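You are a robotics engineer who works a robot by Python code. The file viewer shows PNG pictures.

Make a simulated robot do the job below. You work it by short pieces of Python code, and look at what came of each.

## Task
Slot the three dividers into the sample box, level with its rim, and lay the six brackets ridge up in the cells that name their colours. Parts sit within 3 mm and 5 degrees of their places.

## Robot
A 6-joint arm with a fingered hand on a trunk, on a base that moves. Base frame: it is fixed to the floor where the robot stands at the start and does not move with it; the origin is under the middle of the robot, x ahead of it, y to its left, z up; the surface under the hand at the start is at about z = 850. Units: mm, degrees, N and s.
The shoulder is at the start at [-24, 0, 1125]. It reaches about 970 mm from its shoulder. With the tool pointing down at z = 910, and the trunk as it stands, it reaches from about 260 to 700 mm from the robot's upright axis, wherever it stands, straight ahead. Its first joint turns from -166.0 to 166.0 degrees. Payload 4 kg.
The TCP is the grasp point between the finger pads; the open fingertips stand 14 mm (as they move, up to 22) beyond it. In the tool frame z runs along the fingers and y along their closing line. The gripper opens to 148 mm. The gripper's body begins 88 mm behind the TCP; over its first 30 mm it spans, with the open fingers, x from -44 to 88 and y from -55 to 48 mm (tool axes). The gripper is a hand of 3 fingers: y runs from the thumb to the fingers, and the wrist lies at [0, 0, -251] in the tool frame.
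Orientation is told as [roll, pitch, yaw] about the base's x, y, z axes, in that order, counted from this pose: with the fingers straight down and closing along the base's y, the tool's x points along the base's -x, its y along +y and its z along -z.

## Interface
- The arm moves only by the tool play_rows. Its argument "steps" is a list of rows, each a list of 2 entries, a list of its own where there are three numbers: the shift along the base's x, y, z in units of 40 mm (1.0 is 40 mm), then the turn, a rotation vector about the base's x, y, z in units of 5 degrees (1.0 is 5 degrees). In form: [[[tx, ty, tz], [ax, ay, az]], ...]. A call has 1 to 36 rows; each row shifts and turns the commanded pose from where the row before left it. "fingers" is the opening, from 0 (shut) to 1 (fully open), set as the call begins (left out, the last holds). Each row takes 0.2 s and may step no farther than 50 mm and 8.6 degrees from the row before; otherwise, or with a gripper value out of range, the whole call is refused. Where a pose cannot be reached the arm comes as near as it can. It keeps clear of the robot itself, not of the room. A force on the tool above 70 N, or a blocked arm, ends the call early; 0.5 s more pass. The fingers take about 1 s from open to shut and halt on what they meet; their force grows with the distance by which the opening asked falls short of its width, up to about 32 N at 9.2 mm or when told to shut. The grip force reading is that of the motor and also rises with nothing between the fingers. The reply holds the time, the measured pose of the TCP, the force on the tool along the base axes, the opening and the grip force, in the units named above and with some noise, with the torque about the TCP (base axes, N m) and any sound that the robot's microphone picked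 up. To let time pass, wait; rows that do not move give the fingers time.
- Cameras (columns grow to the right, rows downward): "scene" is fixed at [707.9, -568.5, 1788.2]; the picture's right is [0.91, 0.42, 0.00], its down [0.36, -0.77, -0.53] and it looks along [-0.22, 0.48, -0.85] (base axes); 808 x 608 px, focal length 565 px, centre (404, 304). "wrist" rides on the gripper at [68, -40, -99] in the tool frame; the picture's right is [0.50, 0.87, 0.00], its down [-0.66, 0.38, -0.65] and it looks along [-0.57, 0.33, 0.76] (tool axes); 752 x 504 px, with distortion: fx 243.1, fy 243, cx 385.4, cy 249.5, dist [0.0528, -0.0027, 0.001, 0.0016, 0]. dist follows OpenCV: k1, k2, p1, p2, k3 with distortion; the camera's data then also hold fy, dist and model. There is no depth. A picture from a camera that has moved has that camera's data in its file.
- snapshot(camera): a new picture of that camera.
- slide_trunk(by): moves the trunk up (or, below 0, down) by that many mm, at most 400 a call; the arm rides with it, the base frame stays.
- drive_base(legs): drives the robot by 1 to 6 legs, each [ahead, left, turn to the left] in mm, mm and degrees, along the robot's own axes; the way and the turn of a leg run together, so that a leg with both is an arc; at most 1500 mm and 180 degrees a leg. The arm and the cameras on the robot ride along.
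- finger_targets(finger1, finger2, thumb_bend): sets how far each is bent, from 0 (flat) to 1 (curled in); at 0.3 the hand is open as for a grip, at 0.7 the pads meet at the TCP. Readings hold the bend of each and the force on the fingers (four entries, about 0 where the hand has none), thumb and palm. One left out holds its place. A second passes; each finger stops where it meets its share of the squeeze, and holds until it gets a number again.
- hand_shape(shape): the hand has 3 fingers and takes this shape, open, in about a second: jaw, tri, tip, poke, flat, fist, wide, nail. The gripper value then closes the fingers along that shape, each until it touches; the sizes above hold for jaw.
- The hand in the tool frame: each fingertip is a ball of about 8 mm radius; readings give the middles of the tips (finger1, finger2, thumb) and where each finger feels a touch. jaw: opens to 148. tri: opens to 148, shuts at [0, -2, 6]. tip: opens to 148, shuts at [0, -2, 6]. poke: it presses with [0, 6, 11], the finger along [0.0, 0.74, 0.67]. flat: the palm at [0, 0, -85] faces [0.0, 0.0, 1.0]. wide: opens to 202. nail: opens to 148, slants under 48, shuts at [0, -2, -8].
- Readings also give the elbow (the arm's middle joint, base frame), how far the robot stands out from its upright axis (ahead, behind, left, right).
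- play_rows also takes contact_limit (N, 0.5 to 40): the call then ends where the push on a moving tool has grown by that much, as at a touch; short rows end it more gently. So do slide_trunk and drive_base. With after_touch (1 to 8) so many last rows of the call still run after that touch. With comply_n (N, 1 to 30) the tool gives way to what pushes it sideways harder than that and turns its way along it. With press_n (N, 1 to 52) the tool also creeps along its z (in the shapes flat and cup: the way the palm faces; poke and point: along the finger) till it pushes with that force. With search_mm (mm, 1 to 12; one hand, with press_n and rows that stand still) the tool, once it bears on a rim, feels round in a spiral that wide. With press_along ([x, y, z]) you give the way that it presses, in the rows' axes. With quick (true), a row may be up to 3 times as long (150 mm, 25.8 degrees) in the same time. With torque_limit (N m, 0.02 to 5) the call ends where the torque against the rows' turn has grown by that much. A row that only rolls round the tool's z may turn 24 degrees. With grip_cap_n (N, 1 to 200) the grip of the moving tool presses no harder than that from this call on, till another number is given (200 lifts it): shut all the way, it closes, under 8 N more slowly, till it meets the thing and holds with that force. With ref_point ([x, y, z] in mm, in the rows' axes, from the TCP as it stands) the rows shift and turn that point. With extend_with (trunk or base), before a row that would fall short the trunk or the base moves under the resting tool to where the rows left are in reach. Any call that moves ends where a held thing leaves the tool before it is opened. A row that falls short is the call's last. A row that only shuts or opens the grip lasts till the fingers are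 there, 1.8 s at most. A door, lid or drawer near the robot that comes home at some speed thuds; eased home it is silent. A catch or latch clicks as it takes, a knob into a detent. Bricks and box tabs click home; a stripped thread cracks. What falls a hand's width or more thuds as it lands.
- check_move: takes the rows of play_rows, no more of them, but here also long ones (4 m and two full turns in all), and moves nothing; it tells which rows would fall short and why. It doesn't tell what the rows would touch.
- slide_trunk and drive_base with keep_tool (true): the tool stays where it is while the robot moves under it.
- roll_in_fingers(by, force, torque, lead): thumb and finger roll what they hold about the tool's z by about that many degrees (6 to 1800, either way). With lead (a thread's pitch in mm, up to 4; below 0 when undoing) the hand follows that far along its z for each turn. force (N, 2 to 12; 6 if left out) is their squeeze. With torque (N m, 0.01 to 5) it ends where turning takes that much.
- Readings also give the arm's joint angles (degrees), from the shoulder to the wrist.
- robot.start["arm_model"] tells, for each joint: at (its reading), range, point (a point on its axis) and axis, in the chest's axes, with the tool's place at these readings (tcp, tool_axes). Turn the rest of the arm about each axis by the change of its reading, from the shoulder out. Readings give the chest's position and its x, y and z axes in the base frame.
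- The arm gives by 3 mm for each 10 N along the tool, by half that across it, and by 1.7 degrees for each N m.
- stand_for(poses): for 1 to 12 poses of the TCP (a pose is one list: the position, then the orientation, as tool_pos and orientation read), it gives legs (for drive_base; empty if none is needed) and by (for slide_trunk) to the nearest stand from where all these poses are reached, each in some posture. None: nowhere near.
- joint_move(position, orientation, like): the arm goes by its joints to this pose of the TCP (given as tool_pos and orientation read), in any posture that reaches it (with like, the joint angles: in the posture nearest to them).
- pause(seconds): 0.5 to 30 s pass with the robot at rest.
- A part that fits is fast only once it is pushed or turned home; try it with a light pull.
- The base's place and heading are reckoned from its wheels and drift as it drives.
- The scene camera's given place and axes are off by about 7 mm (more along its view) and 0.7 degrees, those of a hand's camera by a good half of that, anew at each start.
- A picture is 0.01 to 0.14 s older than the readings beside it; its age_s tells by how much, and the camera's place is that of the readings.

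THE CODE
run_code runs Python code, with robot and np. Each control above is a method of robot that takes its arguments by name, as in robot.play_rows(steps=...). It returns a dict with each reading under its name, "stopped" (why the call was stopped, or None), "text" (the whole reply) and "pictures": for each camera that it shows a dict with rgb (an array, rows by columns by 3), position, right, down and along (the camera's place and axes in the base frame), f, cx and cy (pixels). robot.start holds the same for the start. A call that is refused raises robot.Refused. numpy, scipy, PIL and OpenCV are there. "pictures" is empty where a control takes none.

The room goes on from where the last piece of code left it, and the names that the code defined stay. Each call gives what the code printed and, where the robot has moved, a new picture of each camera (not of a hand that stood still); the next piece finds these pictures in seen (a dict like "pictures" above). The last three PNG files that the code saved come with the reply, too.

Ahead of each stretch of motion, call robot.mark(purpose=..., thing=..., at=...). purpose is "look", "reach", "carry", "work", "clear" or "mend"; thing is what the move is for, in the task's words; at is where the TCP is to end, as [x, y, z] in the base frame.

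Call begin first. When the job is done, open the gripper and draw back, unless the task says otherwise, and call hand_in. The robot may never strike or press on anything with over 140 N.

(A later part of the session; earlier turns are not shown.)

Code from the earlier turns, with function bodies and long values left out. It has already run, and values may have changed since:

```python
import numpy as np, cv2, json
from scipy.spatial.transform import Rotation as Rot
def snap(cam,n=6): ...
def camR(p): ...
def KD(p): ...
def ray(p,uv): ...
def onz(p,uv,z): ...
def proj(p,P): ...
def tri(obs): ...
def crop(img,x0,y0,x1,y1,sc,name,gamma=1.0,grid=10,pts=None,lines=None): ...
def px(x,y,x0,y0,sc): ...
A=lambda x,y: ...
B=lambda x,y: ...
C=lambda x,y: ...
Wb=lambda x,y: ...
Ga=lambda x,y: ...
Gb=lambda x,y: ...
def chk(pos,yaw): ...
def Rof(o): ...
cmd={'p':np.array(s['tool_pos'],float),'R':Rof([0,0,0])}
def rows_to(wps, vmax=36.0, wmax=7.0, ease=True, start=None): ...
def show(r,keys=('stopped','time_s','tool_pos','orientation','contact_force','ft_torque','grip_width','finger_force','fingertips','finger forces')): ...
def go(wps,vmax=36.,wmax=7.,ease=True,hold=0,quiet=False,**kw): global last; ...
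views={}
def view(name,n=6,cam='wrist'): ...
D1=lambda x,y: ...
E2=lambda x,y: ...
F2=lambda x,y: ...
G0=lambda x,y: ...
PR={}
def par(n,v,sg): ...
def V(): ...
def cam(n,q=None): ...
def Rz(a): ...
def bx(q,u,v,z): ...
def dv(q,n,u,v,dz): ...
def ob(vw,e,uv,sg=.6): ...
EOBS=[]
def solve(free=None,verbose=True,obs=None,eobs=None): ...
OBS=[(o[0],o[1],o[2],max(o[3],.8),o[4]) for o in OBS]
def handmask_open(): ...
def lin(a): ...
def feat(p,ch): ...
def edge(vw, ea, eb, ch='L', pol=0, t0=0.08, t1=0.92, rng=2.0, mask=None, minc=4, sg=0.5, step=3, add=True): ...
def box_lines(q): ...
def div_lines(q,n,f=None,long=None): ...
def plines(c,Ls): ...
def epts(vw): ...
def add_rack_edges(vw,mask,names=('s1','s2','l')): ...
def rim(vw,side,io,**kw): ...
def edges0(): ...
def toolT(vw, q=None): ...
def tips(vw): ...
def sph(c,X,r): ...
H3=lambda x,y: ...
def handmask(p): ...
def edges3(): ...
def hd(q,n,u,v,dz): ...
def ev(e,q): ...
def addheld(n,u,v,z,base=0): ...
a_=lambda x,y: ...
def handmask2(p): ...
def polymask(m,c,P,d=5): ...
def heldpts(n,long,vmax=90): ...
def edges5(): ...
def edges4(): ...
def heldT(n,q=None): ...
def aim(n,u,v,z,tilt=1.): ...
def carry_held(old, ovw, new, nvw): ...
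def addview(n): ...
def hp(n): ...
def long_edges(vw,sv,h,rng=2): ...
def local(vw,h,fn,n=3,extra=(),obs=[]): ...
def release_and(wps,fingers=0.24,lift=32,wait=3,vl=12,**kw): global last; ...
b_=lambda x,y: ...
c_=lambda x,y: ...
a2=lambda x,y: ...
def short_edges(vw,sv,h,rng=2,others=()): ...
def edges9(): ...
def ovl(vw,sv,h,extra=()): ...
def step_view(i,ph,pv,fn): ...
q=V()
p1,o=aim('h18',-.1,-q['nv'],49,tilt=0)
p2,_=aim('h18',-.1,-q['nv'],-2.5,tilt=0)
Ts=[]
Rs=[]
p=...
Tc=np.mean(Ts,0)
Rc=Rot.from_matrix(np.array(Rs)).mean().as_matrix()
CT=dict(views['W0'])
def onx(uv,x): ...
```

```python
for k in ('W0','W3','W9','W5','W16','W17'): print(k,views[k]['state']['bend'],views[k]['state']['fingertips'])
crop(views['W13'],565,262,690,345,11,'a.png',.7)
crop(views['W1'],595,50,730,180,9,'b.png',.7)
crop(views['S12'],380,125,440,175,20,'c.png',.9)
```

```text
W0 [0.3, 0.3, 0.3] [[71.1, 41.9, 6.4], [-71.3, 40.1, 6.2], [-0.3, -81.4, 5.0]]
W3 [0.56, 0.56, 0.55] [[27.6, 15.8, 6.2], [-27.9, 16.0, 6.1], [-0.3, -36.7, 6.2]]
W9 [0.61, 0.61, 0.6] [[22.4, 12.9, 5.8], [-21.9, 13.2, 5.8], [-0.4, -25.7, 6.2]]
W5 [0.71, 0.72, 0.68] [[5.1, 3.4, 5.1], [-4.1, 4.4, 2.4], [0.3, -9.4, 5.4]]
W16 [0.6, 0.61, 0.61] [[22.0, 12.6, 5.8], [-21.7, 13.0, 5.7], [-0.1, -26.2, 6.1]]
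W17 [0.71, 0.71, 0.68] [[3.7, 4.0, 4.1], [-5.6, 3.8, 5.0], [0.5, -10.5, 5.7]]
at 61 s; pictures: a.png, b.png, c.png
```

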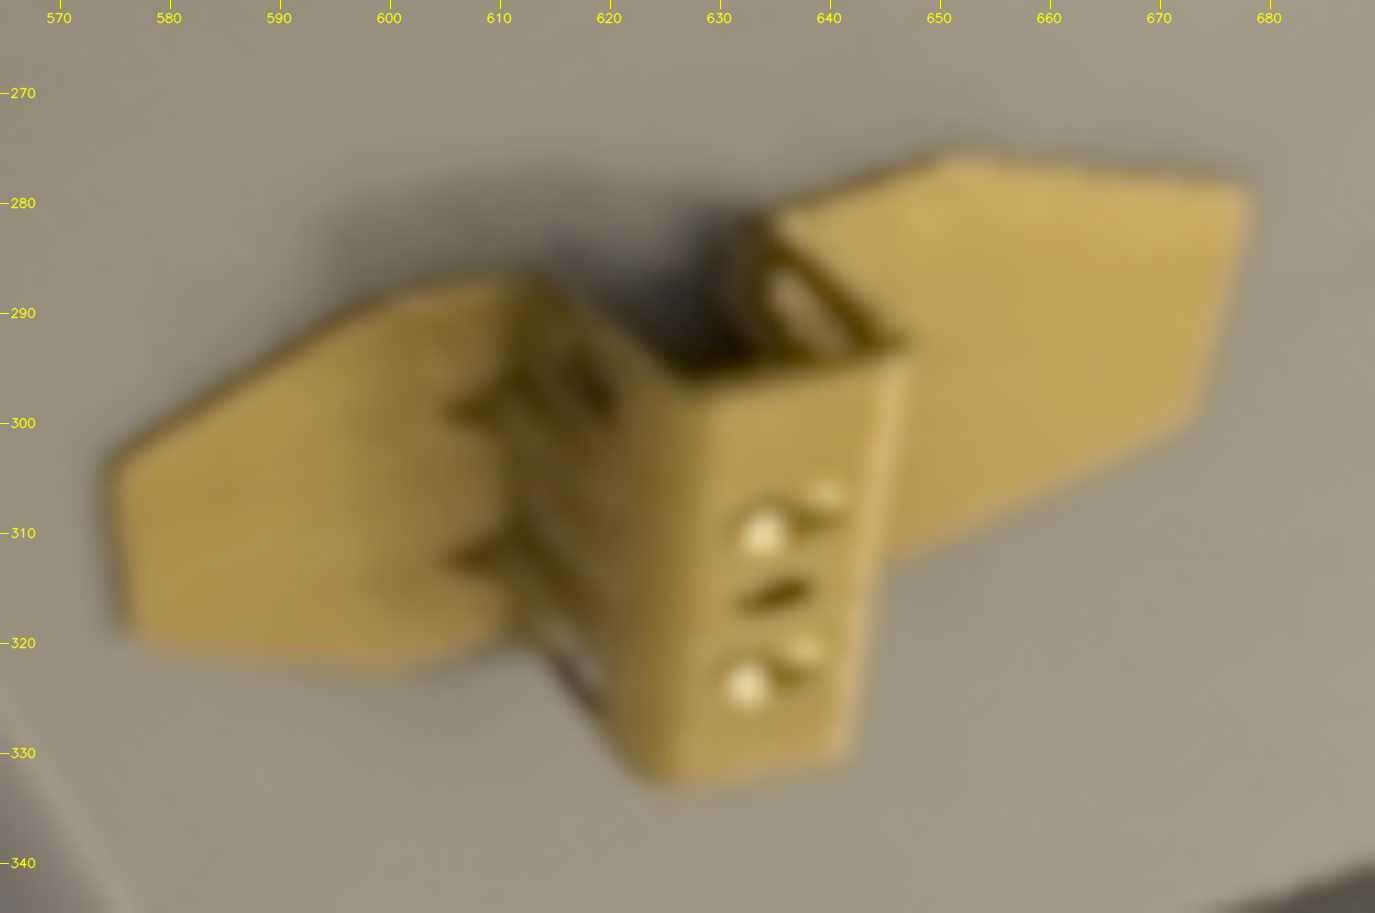

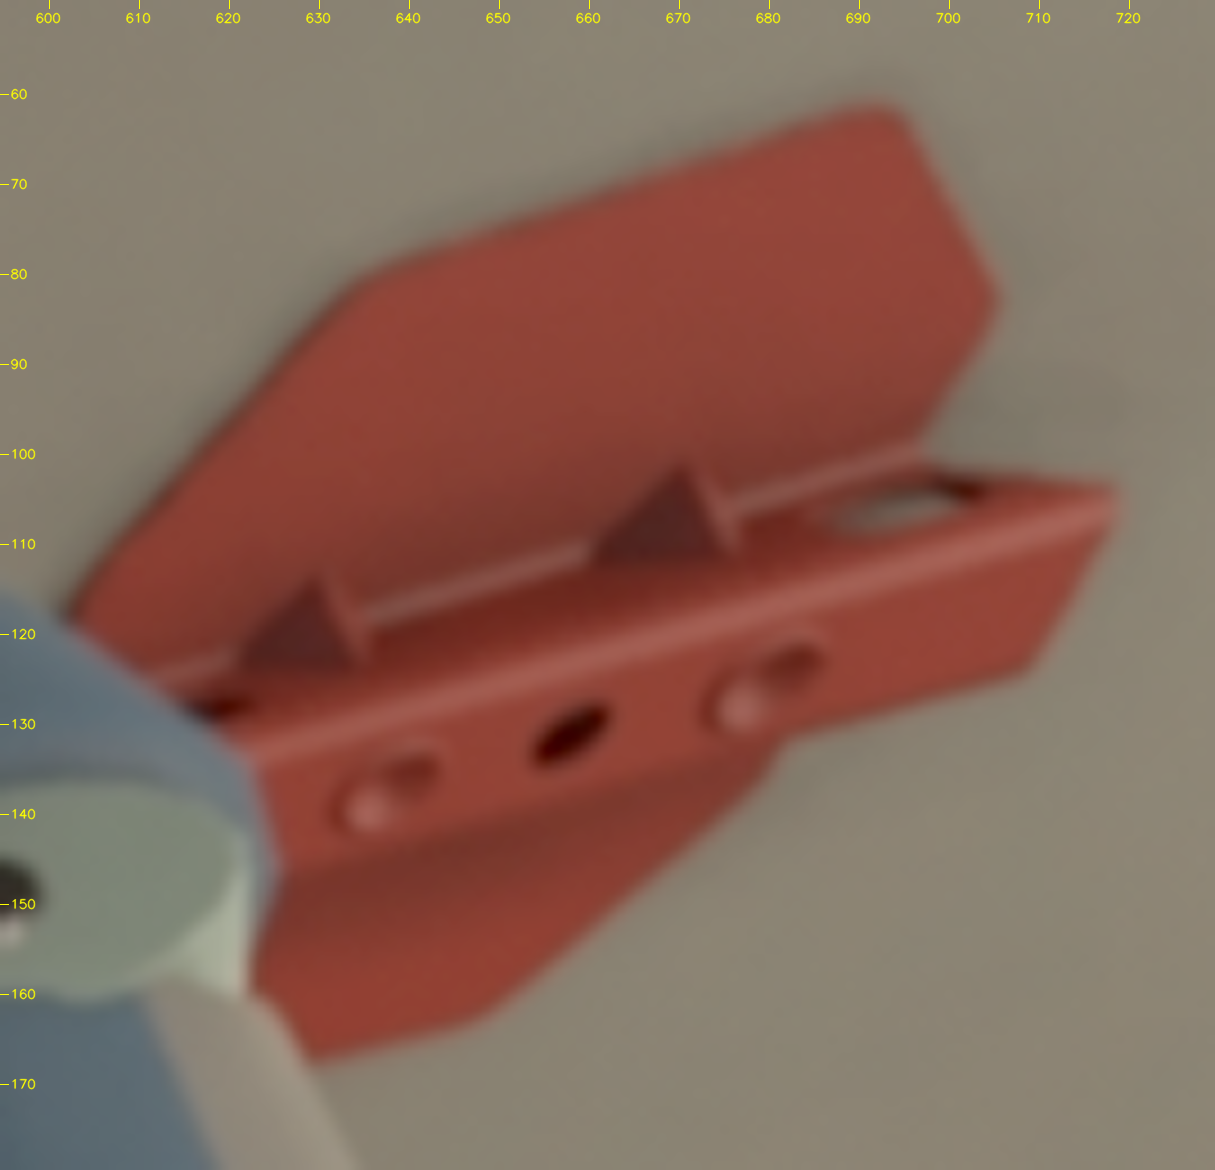

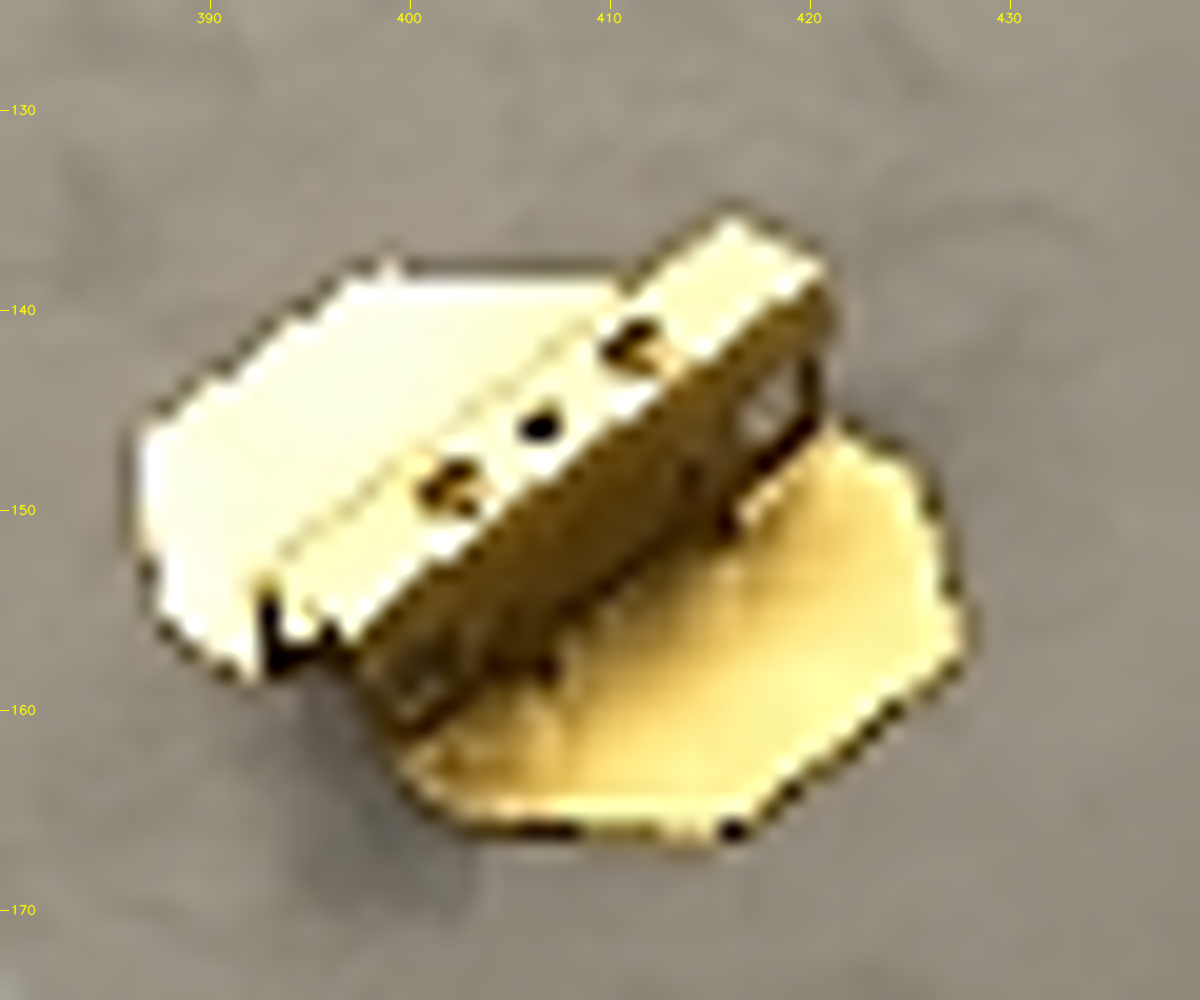

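```python
def br(q,n,a,b,z):
    R=Rz(q[n+'a'])
    if n+'pa' in q: R=R@Rot.from_rotvec([q[n+'pa'],q[n+'pb'],0],degrees=True).as_matrix()
    return np.array([q[n+'x'],q[n+'y'],q[n+'z'] if n+'z' in q else q['ztab']])+R@[a,b,z]
def ev(e,q): return eval(e,{'bx':lambda *a:bx(q,*a),'dv':lambda *a:dv(q,*a),'hd':lambda *a:hd(q,*a),'br':lambda *a:br(q,*a),'np':np},{k:v for k,v in q.items() if k!='bx'})
for k,v,sg in [('Fw',48,4),('Fl',41,4),('fa',23,5),('fb',20,5),('rw',10,3),('rh',22,5),('ztab',849.5,2),('ft',1.3,.3)]: par(k,v,sg)
for n,(x,y,a) in dict(gR=(525,-405,39.5),kR=(703,-340,-24),gL=(285,360,-15),kL=(440,445,-25),rM=(465,295,20),rF=(630,405,-40)).items():
    par(n+'x',x,60);par(n+'y',y,60);par(n+'a',a,30)
n0=len(OBS)
def obr(vw,n,T,d,sg=.7):
    for e,xy in d.items():
        if e.count(',')==1: e+=',ft'
        ob(vw,f"br('{n}',{e})",T(*xy),sg*(2 if 'rw' in e else 1))
obr('S0','gR',Ga,{'-fa,Fl':(207,173),'-Fw,fb':(113,285),'-Fw,-fb':(147,460),'-fa,-Fl':(268,520),'fa,-Fl':(470,460),'Fw,-fb':(560,347),'Fw,fb':(522,175),'fa,Fl':(398,120),'0,0,rh':(328,293)})
obr('S0','kR',Ga,{'-fa,Fl':(1213,197),'-Fw,fb':(1083,173),'-Fw,-fb':(952,300),'-fa,-Fl':(968,435),'fa,-Fl':(1120,600),'Fw,-fb':(1257,622),'Fw,fb':(1383,490),'fa,Fl':(1360,352),'0,0,rh':(1171,373),'-rw,Fl,rh':(1265,215),'rw,Fl,rh':(1327,277)})
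obr('S12','gL',lambda x,y:px(x,y,380,125,20),{'-Fw,fb':(368,268),'-Fw,-fb':(132,440),'-fa,-Fl':(160,625),'fa,-Fl':(460,828),'Fw,-fb':(730,838),'Fw,fb':(972,650),'fa,Fl':(920,465),'0,0,rh':(540,426),'-rw,Fl,rh':(733,208),'rw,Fl,rh':(832,268)})
obr('W13','gL',lambda x,y:px(x,y,565,262,11),{'Fw,-fb':(105,470),'Fw,fb':(122,635),'fa,Fl':(400,675),'fa,-Fl':(395,285),'-fa,-Fl':(950,152),'-Fw,-fb':(1253,188),'-Fw,fb':(1197,418),'0,0,rh':(775,595),'-rw,-Fl,rh':(912,352),'-rw,Fl,rh':(848,757)})
obr('S0','kL',Gb,{'-Fw,fb':(628,98),'-Fw,-fb':(532,157),'-fa,-Fl':(543,215),'fa,-Fl':(655,293),'Fw,-fb':(735,298),'Fw,fb':(818,240),'fa,Fl':(808,183),'0,0,rh':(680,153)})
obr('S0','rM',Gb,{'-fa,Fl':(525,428),'-Fw,fb':(442,465),'-Fw,-fb':(427,555),'-fa,-Fl':(497,610),'fa,-Fl':(660,622),'Fw,-fb':(735,587),'Fw,fb':(738,492),'fa,Fl':(667,441),'0,0,rh':(591,480)})
obr('W1','rM',lambda x,y:px(x,y,595,50,9),{'-Fw,-fb':(368,272),'-Fw,fb':(893,98),'-fa,Fl':(1004,298),'0,0,rh':(571,735),'-rw,Fl,rh':(1122,490),'rw,Fl,rh':(1032,675),'Fw,fb':(487,1022)},1.)
obr('S0','rF',Gb,{'-Fw,fb':(1168,334),'-Fw,-fb':(1060,370),'-fa,-Fl':(1047,435),'fa,-Fl':(1122,535),'Fw,-fb':(1208,568),'Fw,fb':(1327,528),'fa,Fl':(1333,465),'0,0,rh':(1202,405)})
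OB=OBS[n0:]; BN=['gR','kR','gL','kL','rM','rF']
EOBS.clear()
solve(free=[n+k for n in BN for k in 'xya']+['Fw','Fl','fa','fb','rw','rh','ztab'],obs=OB)
q=V()
for o_ in OB:
    e=proj(cam(o_[0]),ev(o_[1],q))[0]-o_[2]
    if np.abs(e).max()>1.0: print(o_[0],o_[4],e)
def br_lines(q,n):
    f=lambda *a:br(q,n,*a); Fw,Fl,fa,fb,rw,rh,ft=[q[k] for k in('Fw','Fl','fa','fb','rw','rh','ft')]; L=[]
    for s_ in(1,-1):
        L.append([f(s_*a,b,ft) for a,b in((rw,Fl),(fa,Fl),(Fw,fb),(Fw,-fb),(fa,-Fl),(rw,-Fl),(rw,Fl))])
        L.append([f(rw,s_*Fl,ft),f(rw,s_*Fl,rh),f(-rw,s_*Fl,rh),f(-rw,s_*Fl,ft)]); L.append([f(s_*rw,Fl,rh),f(s_*rw,-Fl,rh)])
    th=np.linspace(0,2*np.pi,9); L.append([f(3*np.cos(t_),3*np.sin(t_),rh) for t_ in th])
    return L
crop(views['W15'],420,300,752,450,4,'a.png',.7,lines=plines(cam('W15'),sum([br_lines(q,n) for n in BN[2:]],[])))
crop(views['W11'],100,300,330,400,6,'b.png',.7,lines=plines(cam('W11'),sum([br_lines(q,n) for n in BN[:2]],[])))
crop(views['S12'],380,120,590,220,7,'c.png',.7,lines=plines(cam('S12'),sum([br_lines(q,n) for n in BN[2:]],[])))
```

```text
rms 0.6276466274349852
Fw=48.72(0.25), Fl=40.28(0.29), fa=23.75(0.29), fb=20.83(0.26), rw=8.67(0.64), rh=20.99(0.51), ztab=848.14(0.70), gRx=520.14(0.43), gRy=-408.39(0.40), gRa=39.71(0.49), kRx=701.42(0.37), kRy=-343.97(0.42), kRa=-22.50(0.48), gLx=276.00(0.31), gLy=371.97(1.17), gLa=-18.29(0.48), kLx=434.34(0.77), kLy=458.64(1.20), kLa=-23.73(1.13), rMx=461.04(0.32), rMy=304.15(0.71), rMa=17.47(0.42), rFx=628.96(0.60), rFy=417.08(1.09), rFa=-42.41(0.86)
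W13 br('gL',Fw,fb,ft) [1.2 0.5]
W13 br('gL',fa,Fl,ft) [-1.7 -0.8]
W13 br('gL',fa,-Fl,ft) [-2.1  1.4]
S0 br('kL',-Fw,fb,ft) [-1.3  0.1]
S0 br('kL',fa,-Fl,ft) [-1.6 -0.5]
S0 br('rM',fa,-Fl,ft) [-1.1  0.1]
W1 br('rM',-rw,Fl,rh) [-0.6  1.2]
W1 br('rM',rw,Fl,rh) [-1.4  0.4]
at 61 s; pictures: a.png, b.png, c.png
```

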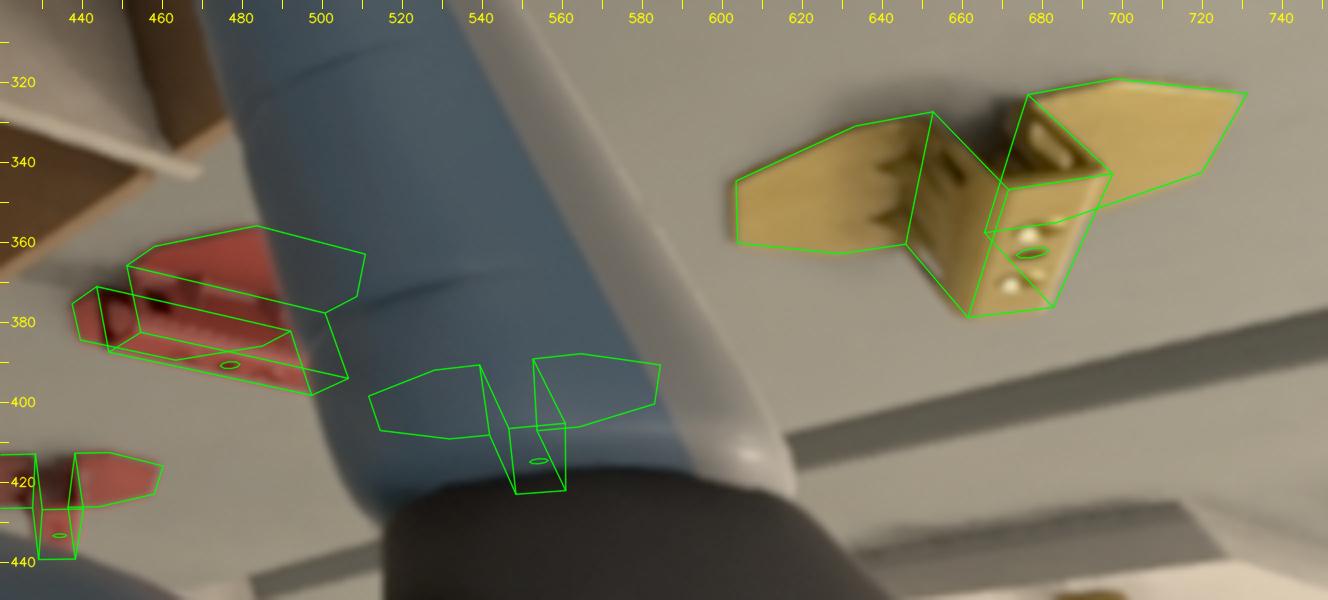

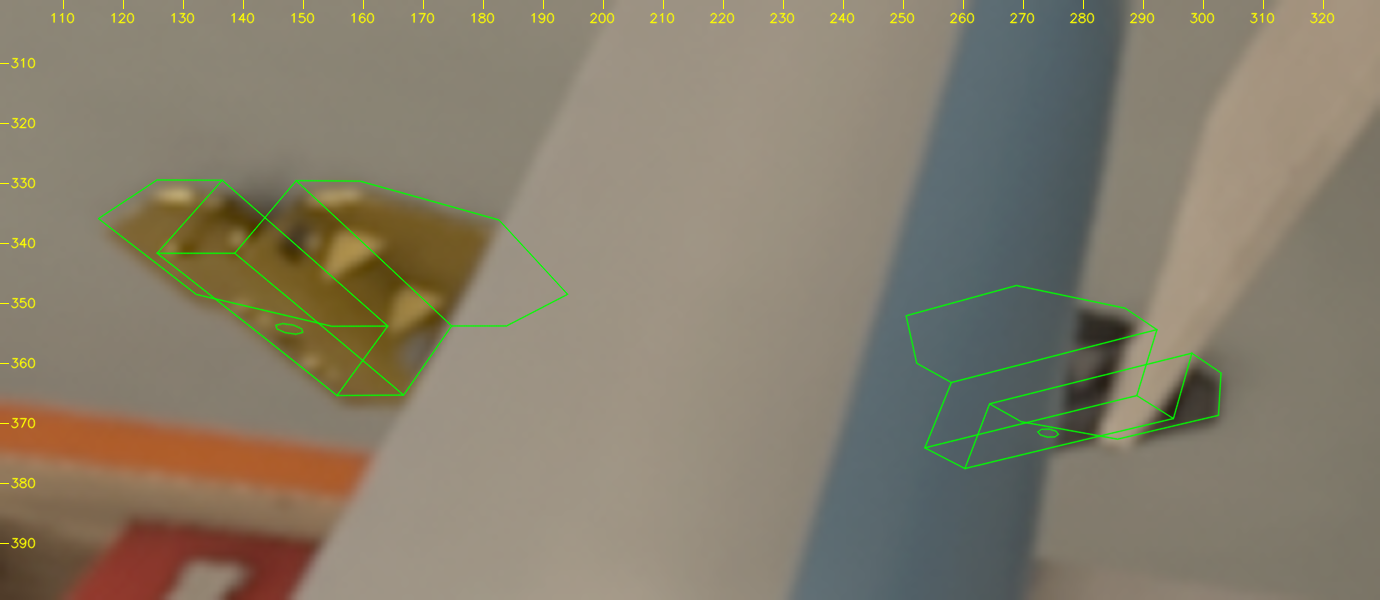

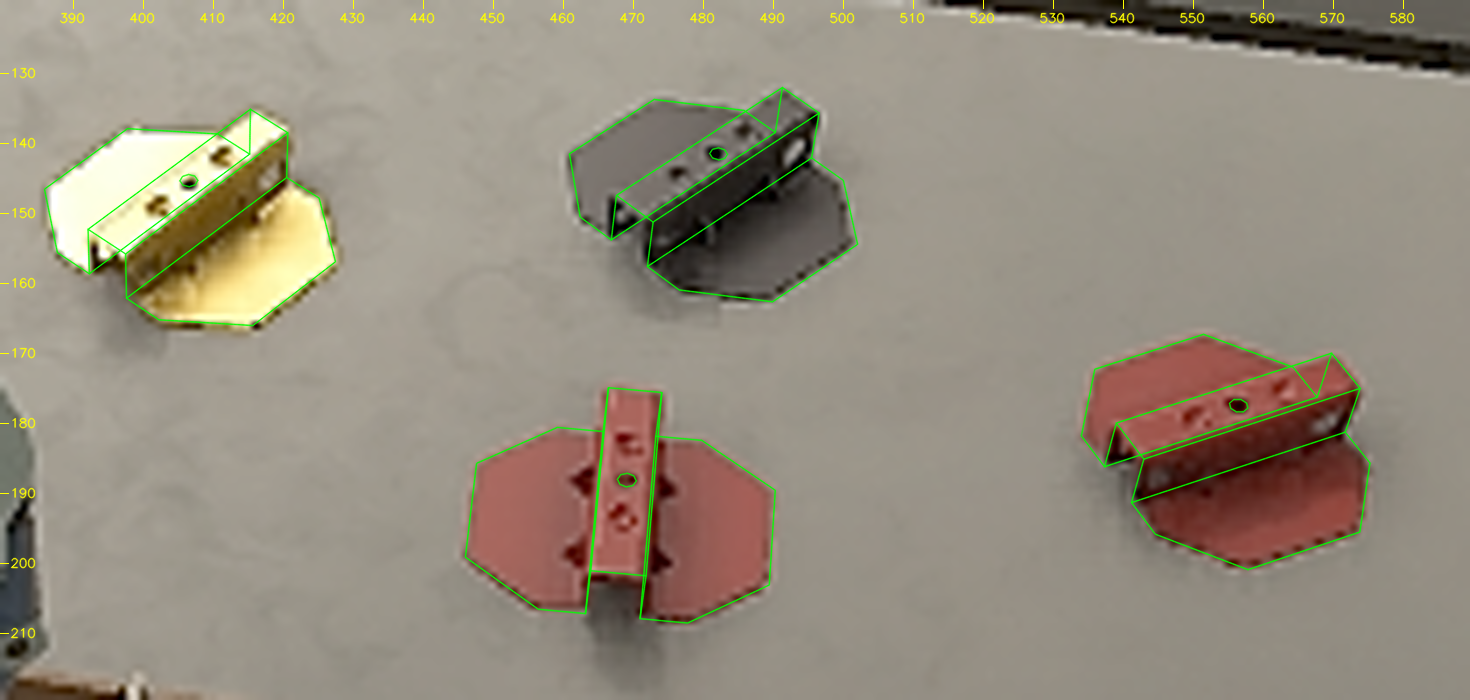

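```python
release_and([],thing='second short divider',lift=40,vl=14)
PR['rw'][0]=PR['rw'][1]=10.3; PR['rw'][2]=.7
q=V(); g=br(q,'gR',10.8,0,0); yaw=q['gRa']-90
print(robot.check_move(steps=rows_to([([g[0],g[1],915],[0,0,yaw]),([g[0],g[1],866],[0,0,yaw])]))['text'])
robot.mark(purpose='reach',thing='gold bracket',at=[g[0],g[1],868])
go([([440,-230,950],[0,0,-18]),([g[0],g[1],905],[0,0,yaw])],vmax=36,fingers=.38)
W20=view('W20'); S20=view('S20',cam='scene'); addview('W20')
q=V()
crop(W20,200,40,560,360,4,'a.png',.7,lines=plines(cam('W20'),br_lines(q,'gR')))
crop(S20,295,200,475,375,7,'b.png',.7)
```

```text
{'stopped': None, 'time_s': 64.0, 'tool_pos': [359.7, -59.1, 931.9], 'orientation': [1.2, 0.0, 13.5], 'contact_force': [-0.5, -0.1, 0.6], 'ft_torque': [0.06, -0.01, 0.02], 'grip_width': 37.4, 'finger_force': 0.1, 'fingertips': [[21.3, 12.7, 6.1], [-21.8, 13.0, 5.2], [-0.3, -26.6, 3.9]], 'finger forces': [0.0, 0.0, 0.0, 0.0, 0.1, 0.1]}
["joints allow a turn about the tool's z of: [290.0, -50.0]"]
every row is in reach
fingertips at the last pose, as now bent (base frame): [[525.0, -377.0, 860.0], [553.0, -411.0, 861.0], [509.0, -419.0, 861.0]]
{'stopped': None, 'time_s': 67.1, 'tool_pos': [530.0, -403.3, 905.9], 'orientation': [0.1, 0.1, -50.5], 'contact_force': [-0.8, -0.3, -0.5], 'ft_torque': [-0.01, -0.01, -0.01], 'grip_width': 57.2, 'finger_force': 0.1, 'fingertips': [[31.7, 18.5, 6.2], [-30.8, 17.4, 5.2], [0.5, -35.8, 6.0]], 'finger forces': [0.0, 0.0, 0.0, 0.0, 0.1, 0.0]}
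["joints allow a turn about the tool's z of: [250.0, -90.0]"]
at 67 s; pictures: scene, wrist, a.png, b.png
```

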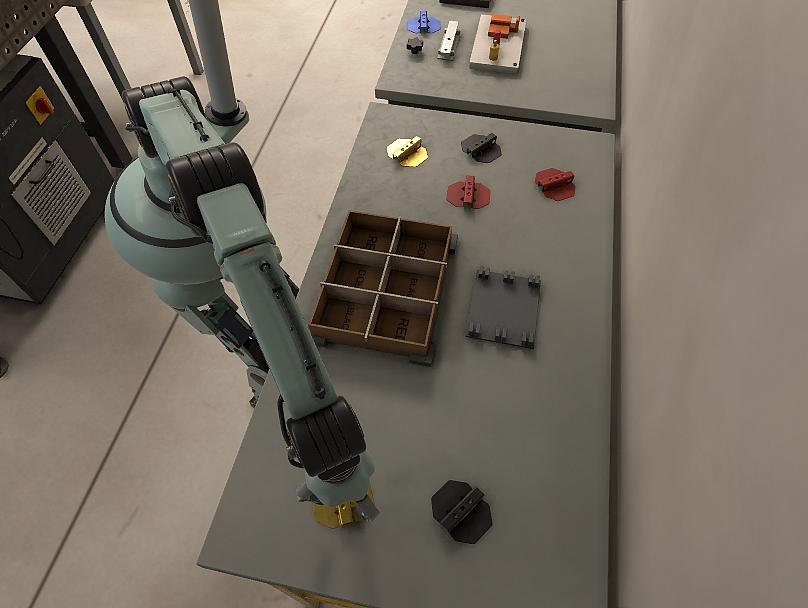

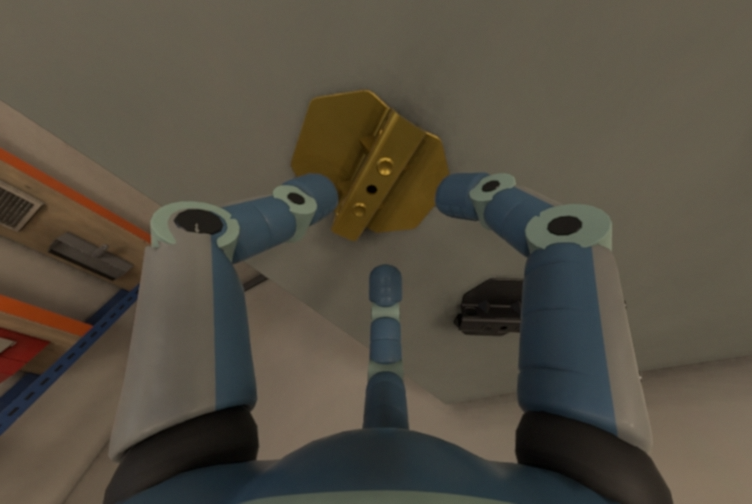

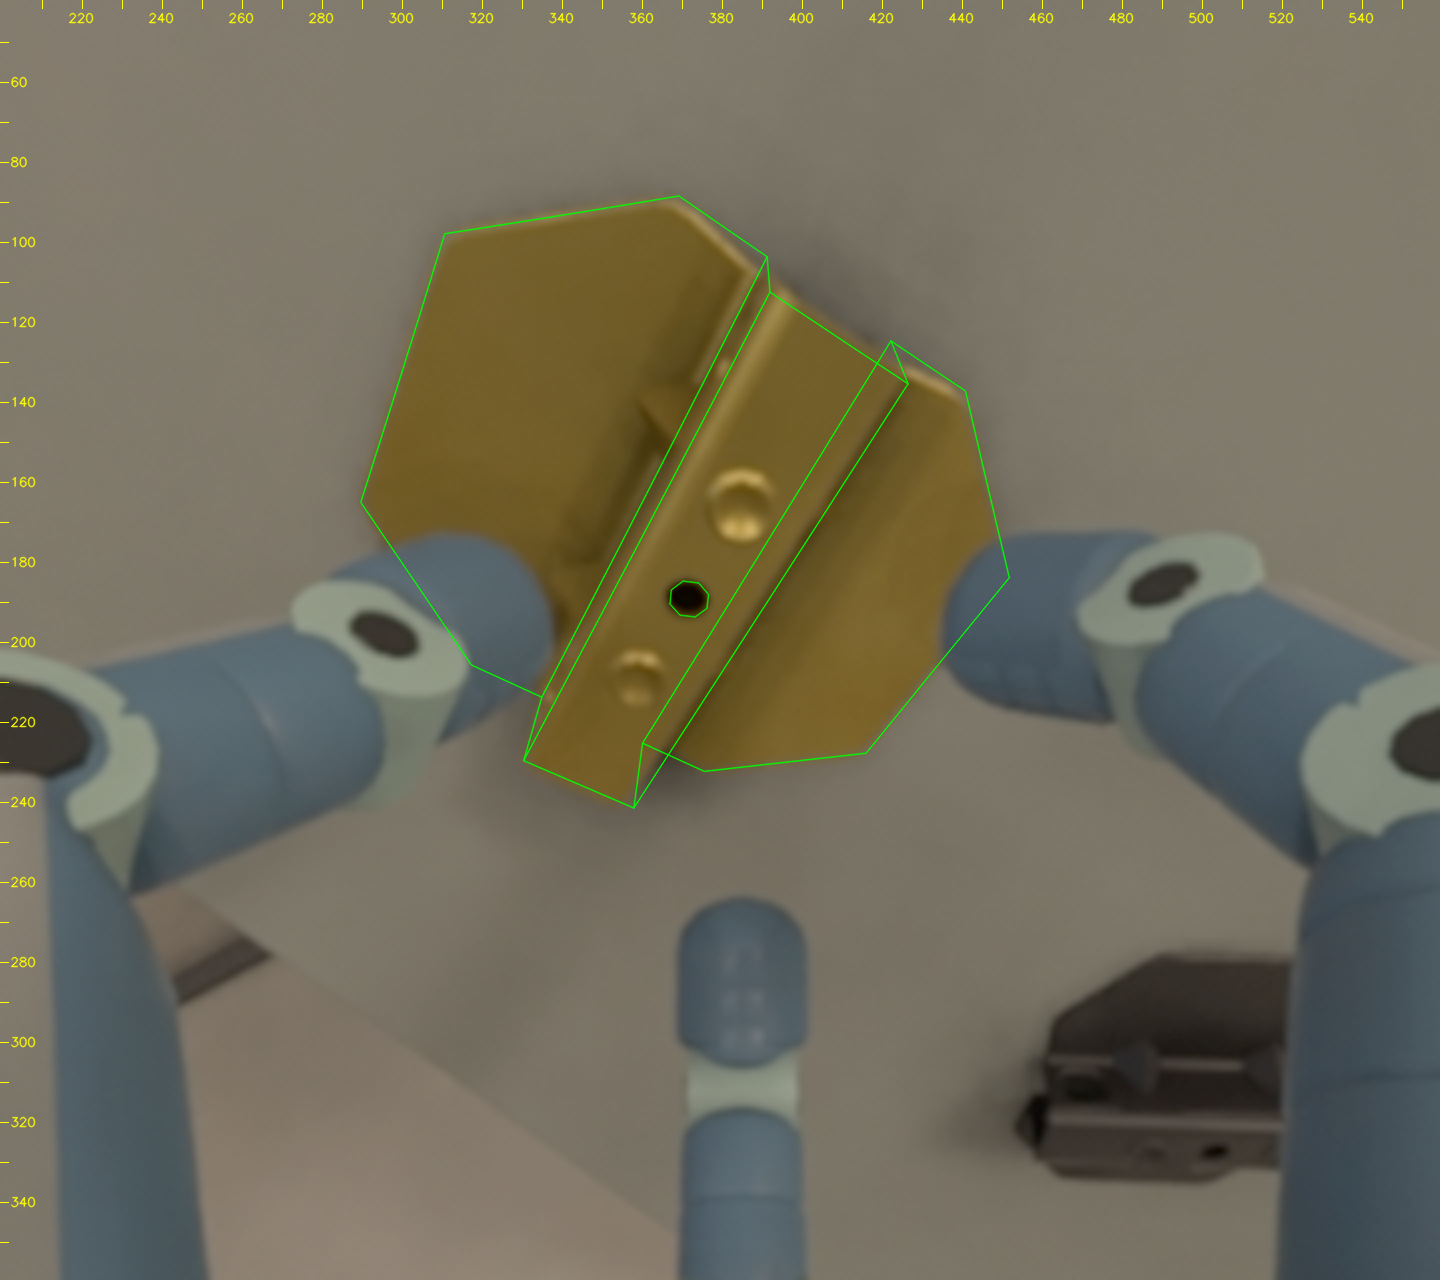

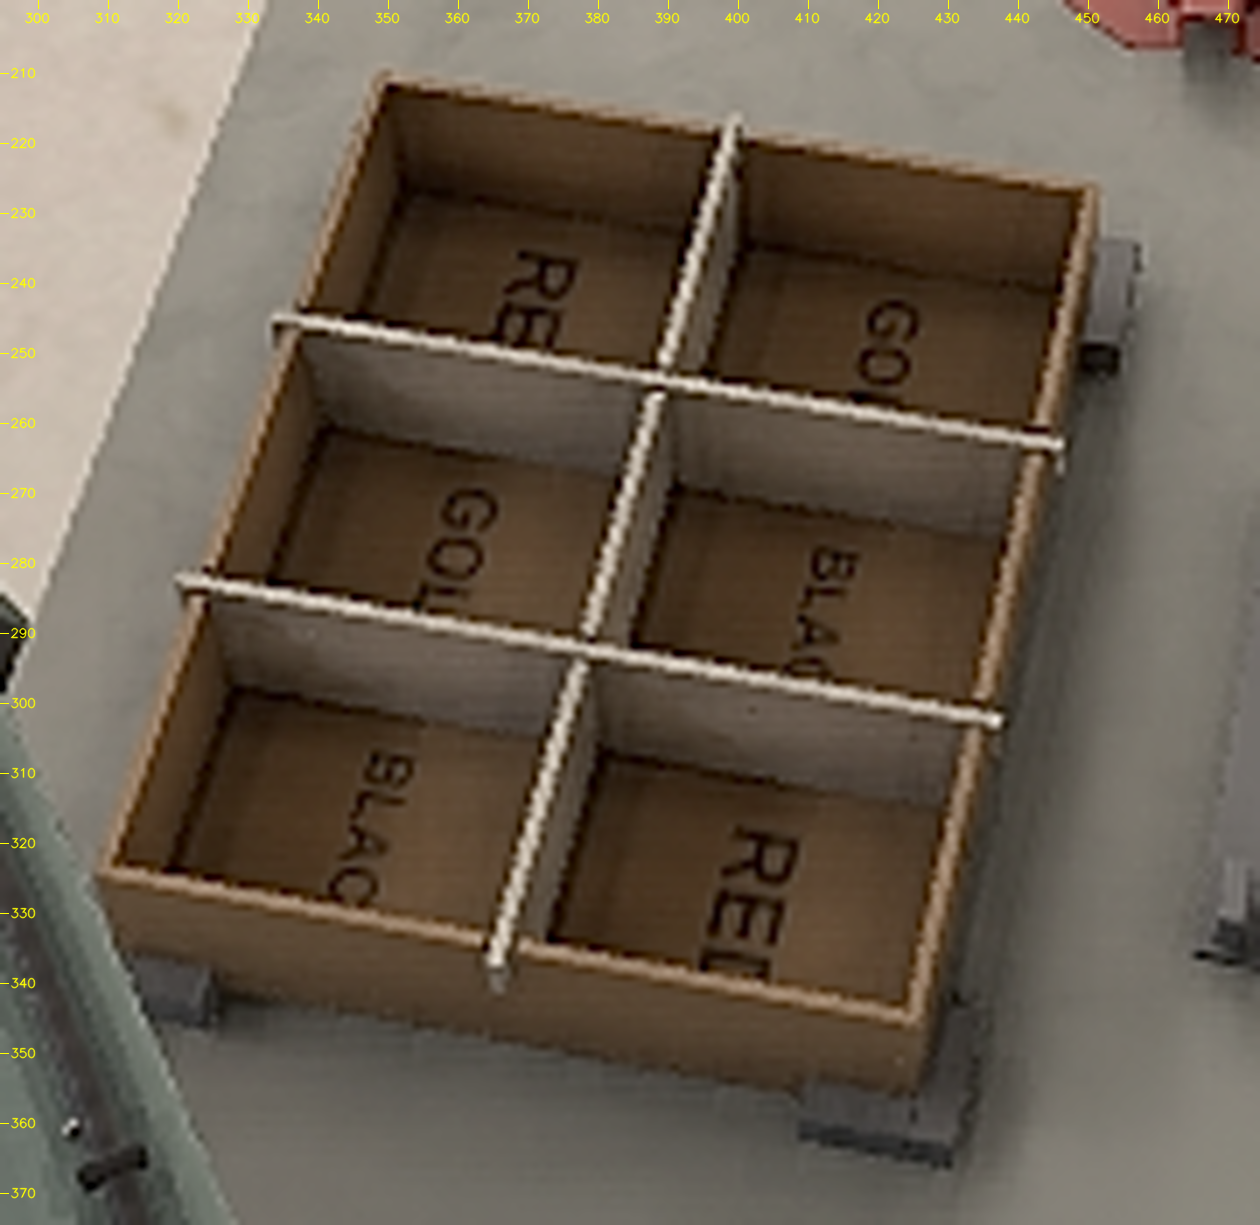

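```python
_feat=feat
def feat(p,ch):
    a=p['rgb'].astype(float)
    if ch=='Y': return (a[...,1]-a[...,2])*1.5
    if ch=='R': return (a[...,0]-a[...,1])*1.5
    return _feat(p,ch)
def handmask3(p):
    a=cv2.GaussianBlur(p['rgb'],(0,0),1).astype(float)
    m=((a[...,2]>a[...,0]*1.12+3)|((a[...,1]>a[...,0]*1.04)&(a[...,1]>70))).astype(np.uint8)
    m=cv2.morphologyEx(m,cv2.MORPH_OPEN,np.ones((3,3),np.uint8))
    m=cv2.morphologyEx(m,cv2.MORPH_CLOSE,np.ones((9,9),np.uint8))
    # grey backs of the near fingers: grow sideways, away from the middle, below the knuckles
    for v in range(235,504):
        l=np.nonzero(m[v,180:330])[0]; r_=np.nonzero(m[v,445:640])[0]
        if len(l): m[v,max(0,180+l.max()-55-int((v-235)*.45)):180+l.max()]=1
        if len(r_): m[v,445+r_.min():445+r_.min()+75+int((v-235)*.3)]=1
    m[425:]=1
    return cv2.dilate(m,np.ones((9,9),np.uint8))
def hole(vw,n,R=6,z='rh'):
    c=cam(vw); u=proj(c,ev(f"br('{n}',0,0,{z})",V()))[0]; x,y=np.round(u).astype(int)
    a=c['rgb'][y-R-4:y+R+5,x-R-4:x+R+5].astype(float).mean(2); sm=cv2.GaussianBlur(a,(0,0),1.2)
    yy,xx=np.mgrid[-R-4:R+5,-R-4:R+5]; j=np.unravel_index(np.argmin(np.where(xx**2+yy**2<=R*R,sm,999)),a.shape)
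    d2=(xx-xx[j])**2+(yy-yy[j])**2; bg=np.median(a[(d2>30)&(d2<56)]); w=np.clip((bg+a[j])/2-a,0,None)*(d2<40)
    return np.array([x+(w*xx).sum()/w.sum(),y+(w*yy).sum()/w.sum()])
def br_edges(vw,n,ch,mask,rng=2.5,minc=2.5):
    E=lambda a,b,**k:edge(vw,f"br('{n}',{a})",f"br('{n}',{b})",**{**dict(mask=mask,minc=minc,rng=rng,ch=ch,step=2,t0=.15,t1=.85),**k})
    for s_ in('','-'):
        P=[f'{s_}fa,Fl,ft',f'{s_}Fw,fb,ft',f'{s_}Fw,-fb,ft',f'{s_}fa,-Fl,ft']
        for a,b in zip(P[:-1],P[1:]): E(a,b)
        E(f'{s_}rw,Fl,ft',f'{s_}fa,Fl,ft',t0=.35)
    E('-rw,-Fl,rh','rw,-Fl,rh',t0=.25,t1=.75); E('-rw,Fl,rh','rw,Fl,rh',t0=.25,t1=.75)
for k in 'xyz': PR['W20t'+k][2]=.8
M20=handmask3(W20)
ob('W20',"br('gR',0,0,rh)",hole('W20','gR'),.5); OB.append(OBS[-1])
for it in range(3):
    EOBS.clear(); br_edges('W20','gR','Y',M20)
    solve(free=[n+k for n in BN for k in 'xya']+['Fw','Fl','fa','fb','rh','ztab']+['W20'+a+k for a in 'tr' for k in 'xyz'],obs=OB,verbose=it==2)
E20=list(EOBS)
q=V(); print({k:round(float(v),2) for k,v in q.items() if k[:3]=='W20'})
def tool_from_cam(vw):
    c=cam(vw); R=camR(c)@Rc.T; return R,c['position']-R@Tc
print(tool_from_cam('W20')[1],cmd['p'])
crop(W20,270,70,480,260,7,'a.png',.6,lines=plines(cam('W20'),br_lines(q,'gR')),pts=epts('W20'))
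crop(W20,440,265,540,345,12,'b.png',.5,lines=plines(cam('W20'),br_lines(q,'kR')))
```

```text
rms 0.957235516486082
Fw=48.52(0.18), Fl=40.39(0.19), fa=23.96(0.22), fb=21.04(0.19), rh=21.03(0.35), ztab=848.04(0.61), gRx=520.04(0.39), gRy=-408.33(0.38), gRa=39.39(0.27), kRx=701.44(0.37), kRy=-343.95(0.41), kRa=-22.50(0.47), gLx=276.06(0.30), gLy=372.09(1.06), gLa=-18.20(0.51), kLx=434.32(0.75), kLy=458.78(1.13), kLa=-23.63(1.10), rMx=461.06(0.31), rMy=304.12(0.65), rMa=17.27(0.41), rFx=628.92(0.60), rFy=417.21(1.03), rFa=-42.34(0.84)
{'W20tx': 0.32, 'W20rx': 0.22, 'W20ty': -0.06, 'W20ry': 0.14, 'W20tz': 0.14, 'W20rz': 0.02}
[ 529.5 -402.7  904.6] [ 528.5 -401.5  905. ]
at 67 s; pictures: a.png, b.png
```

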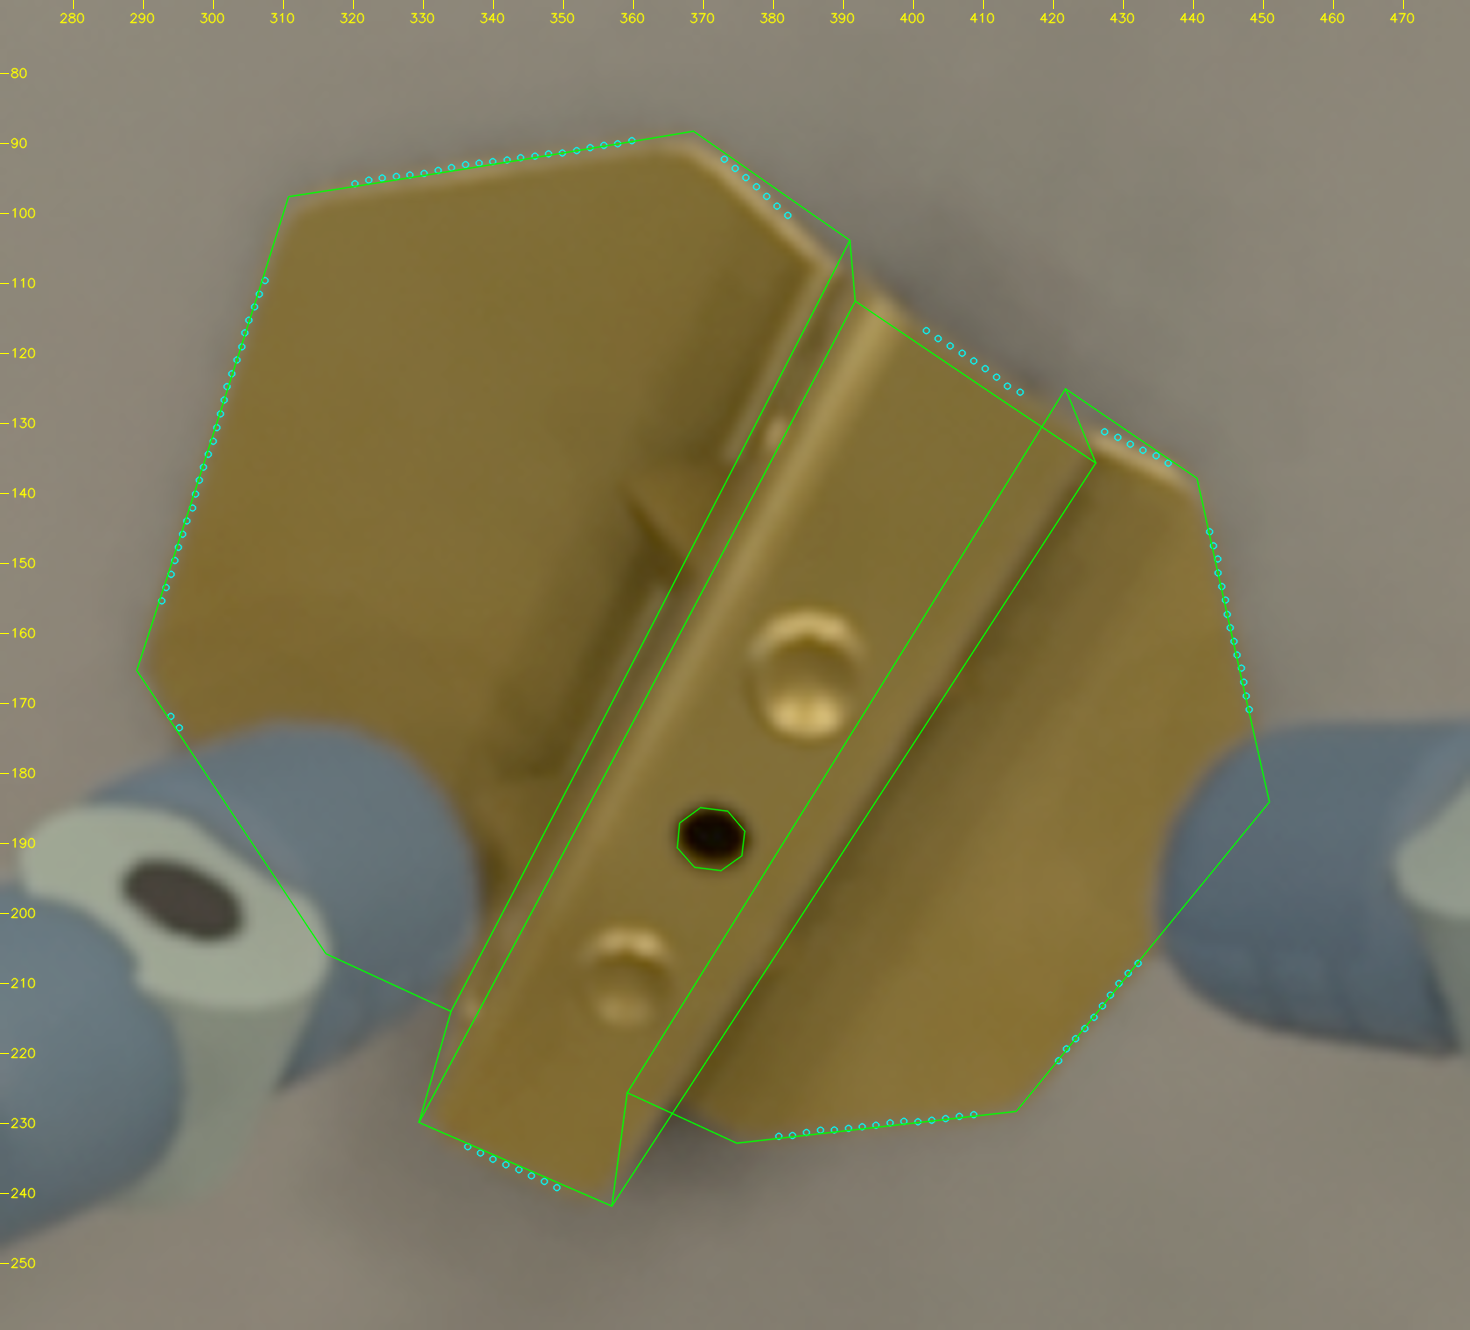

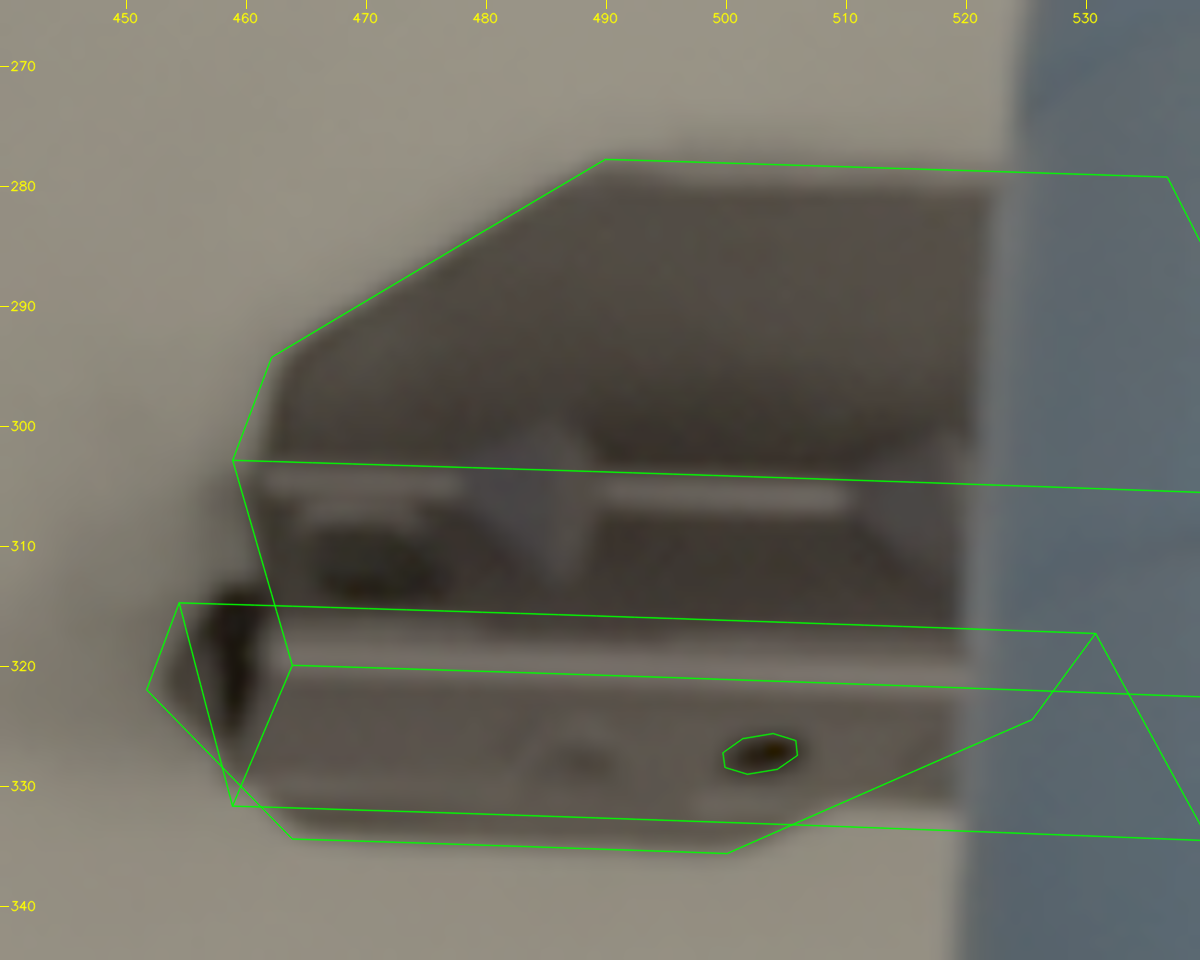

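```python
def hover_fix(vw):
    # shift my record of the commanded pose to where the hand really is
    R,p=tool_from_cam(vw); st=views[vw]['state']
    p=(p+np.array(st['tool_pos']))/2; print('offset',p-cmd['p']); cmd['p']=p
hover_fix('W20')
q=V(); g=br(q,'gR',10.8,0,0); yaw=q['gRa']-90
r=go([([g[0],g[1],867.5],[0,0,yaw])],vmax=10,contact_limit=5)
if not r['stopped']:
    W21=view('W21'); addview('W21')
    r=robot.finger_targets(finger1=.76,finger2=.76,thumb_bend=.66); last=r; show(r); print(r['bend'])
    W22=view('W22'); addview('W22'); q=V()
    crop(W21,240,70,520,320,4,'a.png',.6,lines=plines(cam('W21'),br_lines(q,'gR')))
    crop(W22,240,70,520,320,4,'b.png',.6,lines=plines(cam('W22'),br_lines(q,'gR')))
```

```text
offset [ 1.3 -1.5  0.2]
{'stopped': None, 'time_s': 69.1, 'tool_pos': [528.6, -399.5, 869.1], 'orientation': [0.2, -0.1, -50.9], 'contact_force': [0.4, 0.0, -0.6], 'ft_torque': [0.01, 0.0, -0.04], 'grip_width': 57.2, 'finger_force': 0.0, 'fingertips': [[31.7, 18.5, 6.2], [-30.8, 17.4, 5.2], [0.5, -35.8, 6.0]], 'finger forces': [0.0, 0.0, 0.0, 0.0, 0.1, 0.0]}
["joints allow a turn about the tool's z of: [250.0, -90.0]"]
{'stopped': None, 'time_s': 70.4, 'tool_pos': [528.8, -400.4, 871.6], 'orientation': [0.5, -0.2, -51.0], 'contact_force': [-0.5, 0.1, 5.2], 'ft_torque': [0.17, -0.18, 0.01], 'grip_width': 20.7, 'finger_force': 20.0, 'fingertips': [[17.6, 13.2, 6.9], [-17.7, 14.0, 6.9], [0.5, -17.3, 6.8]], 'finger forces': [12.5, 13.2, 0.0, 0.0, 15.4, 0.0]}
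['mean force: [-0.74, -0.67, 2.71]', 'touch: [[17.5, 7.7, 13.4], [-19.3, 9.1, 14.5], [-0.2, -13.1, 7.5]]']
[0.62, 0.62, 0.66]
at 70 s; pictures: scene, wrist, a.png, b.png
```

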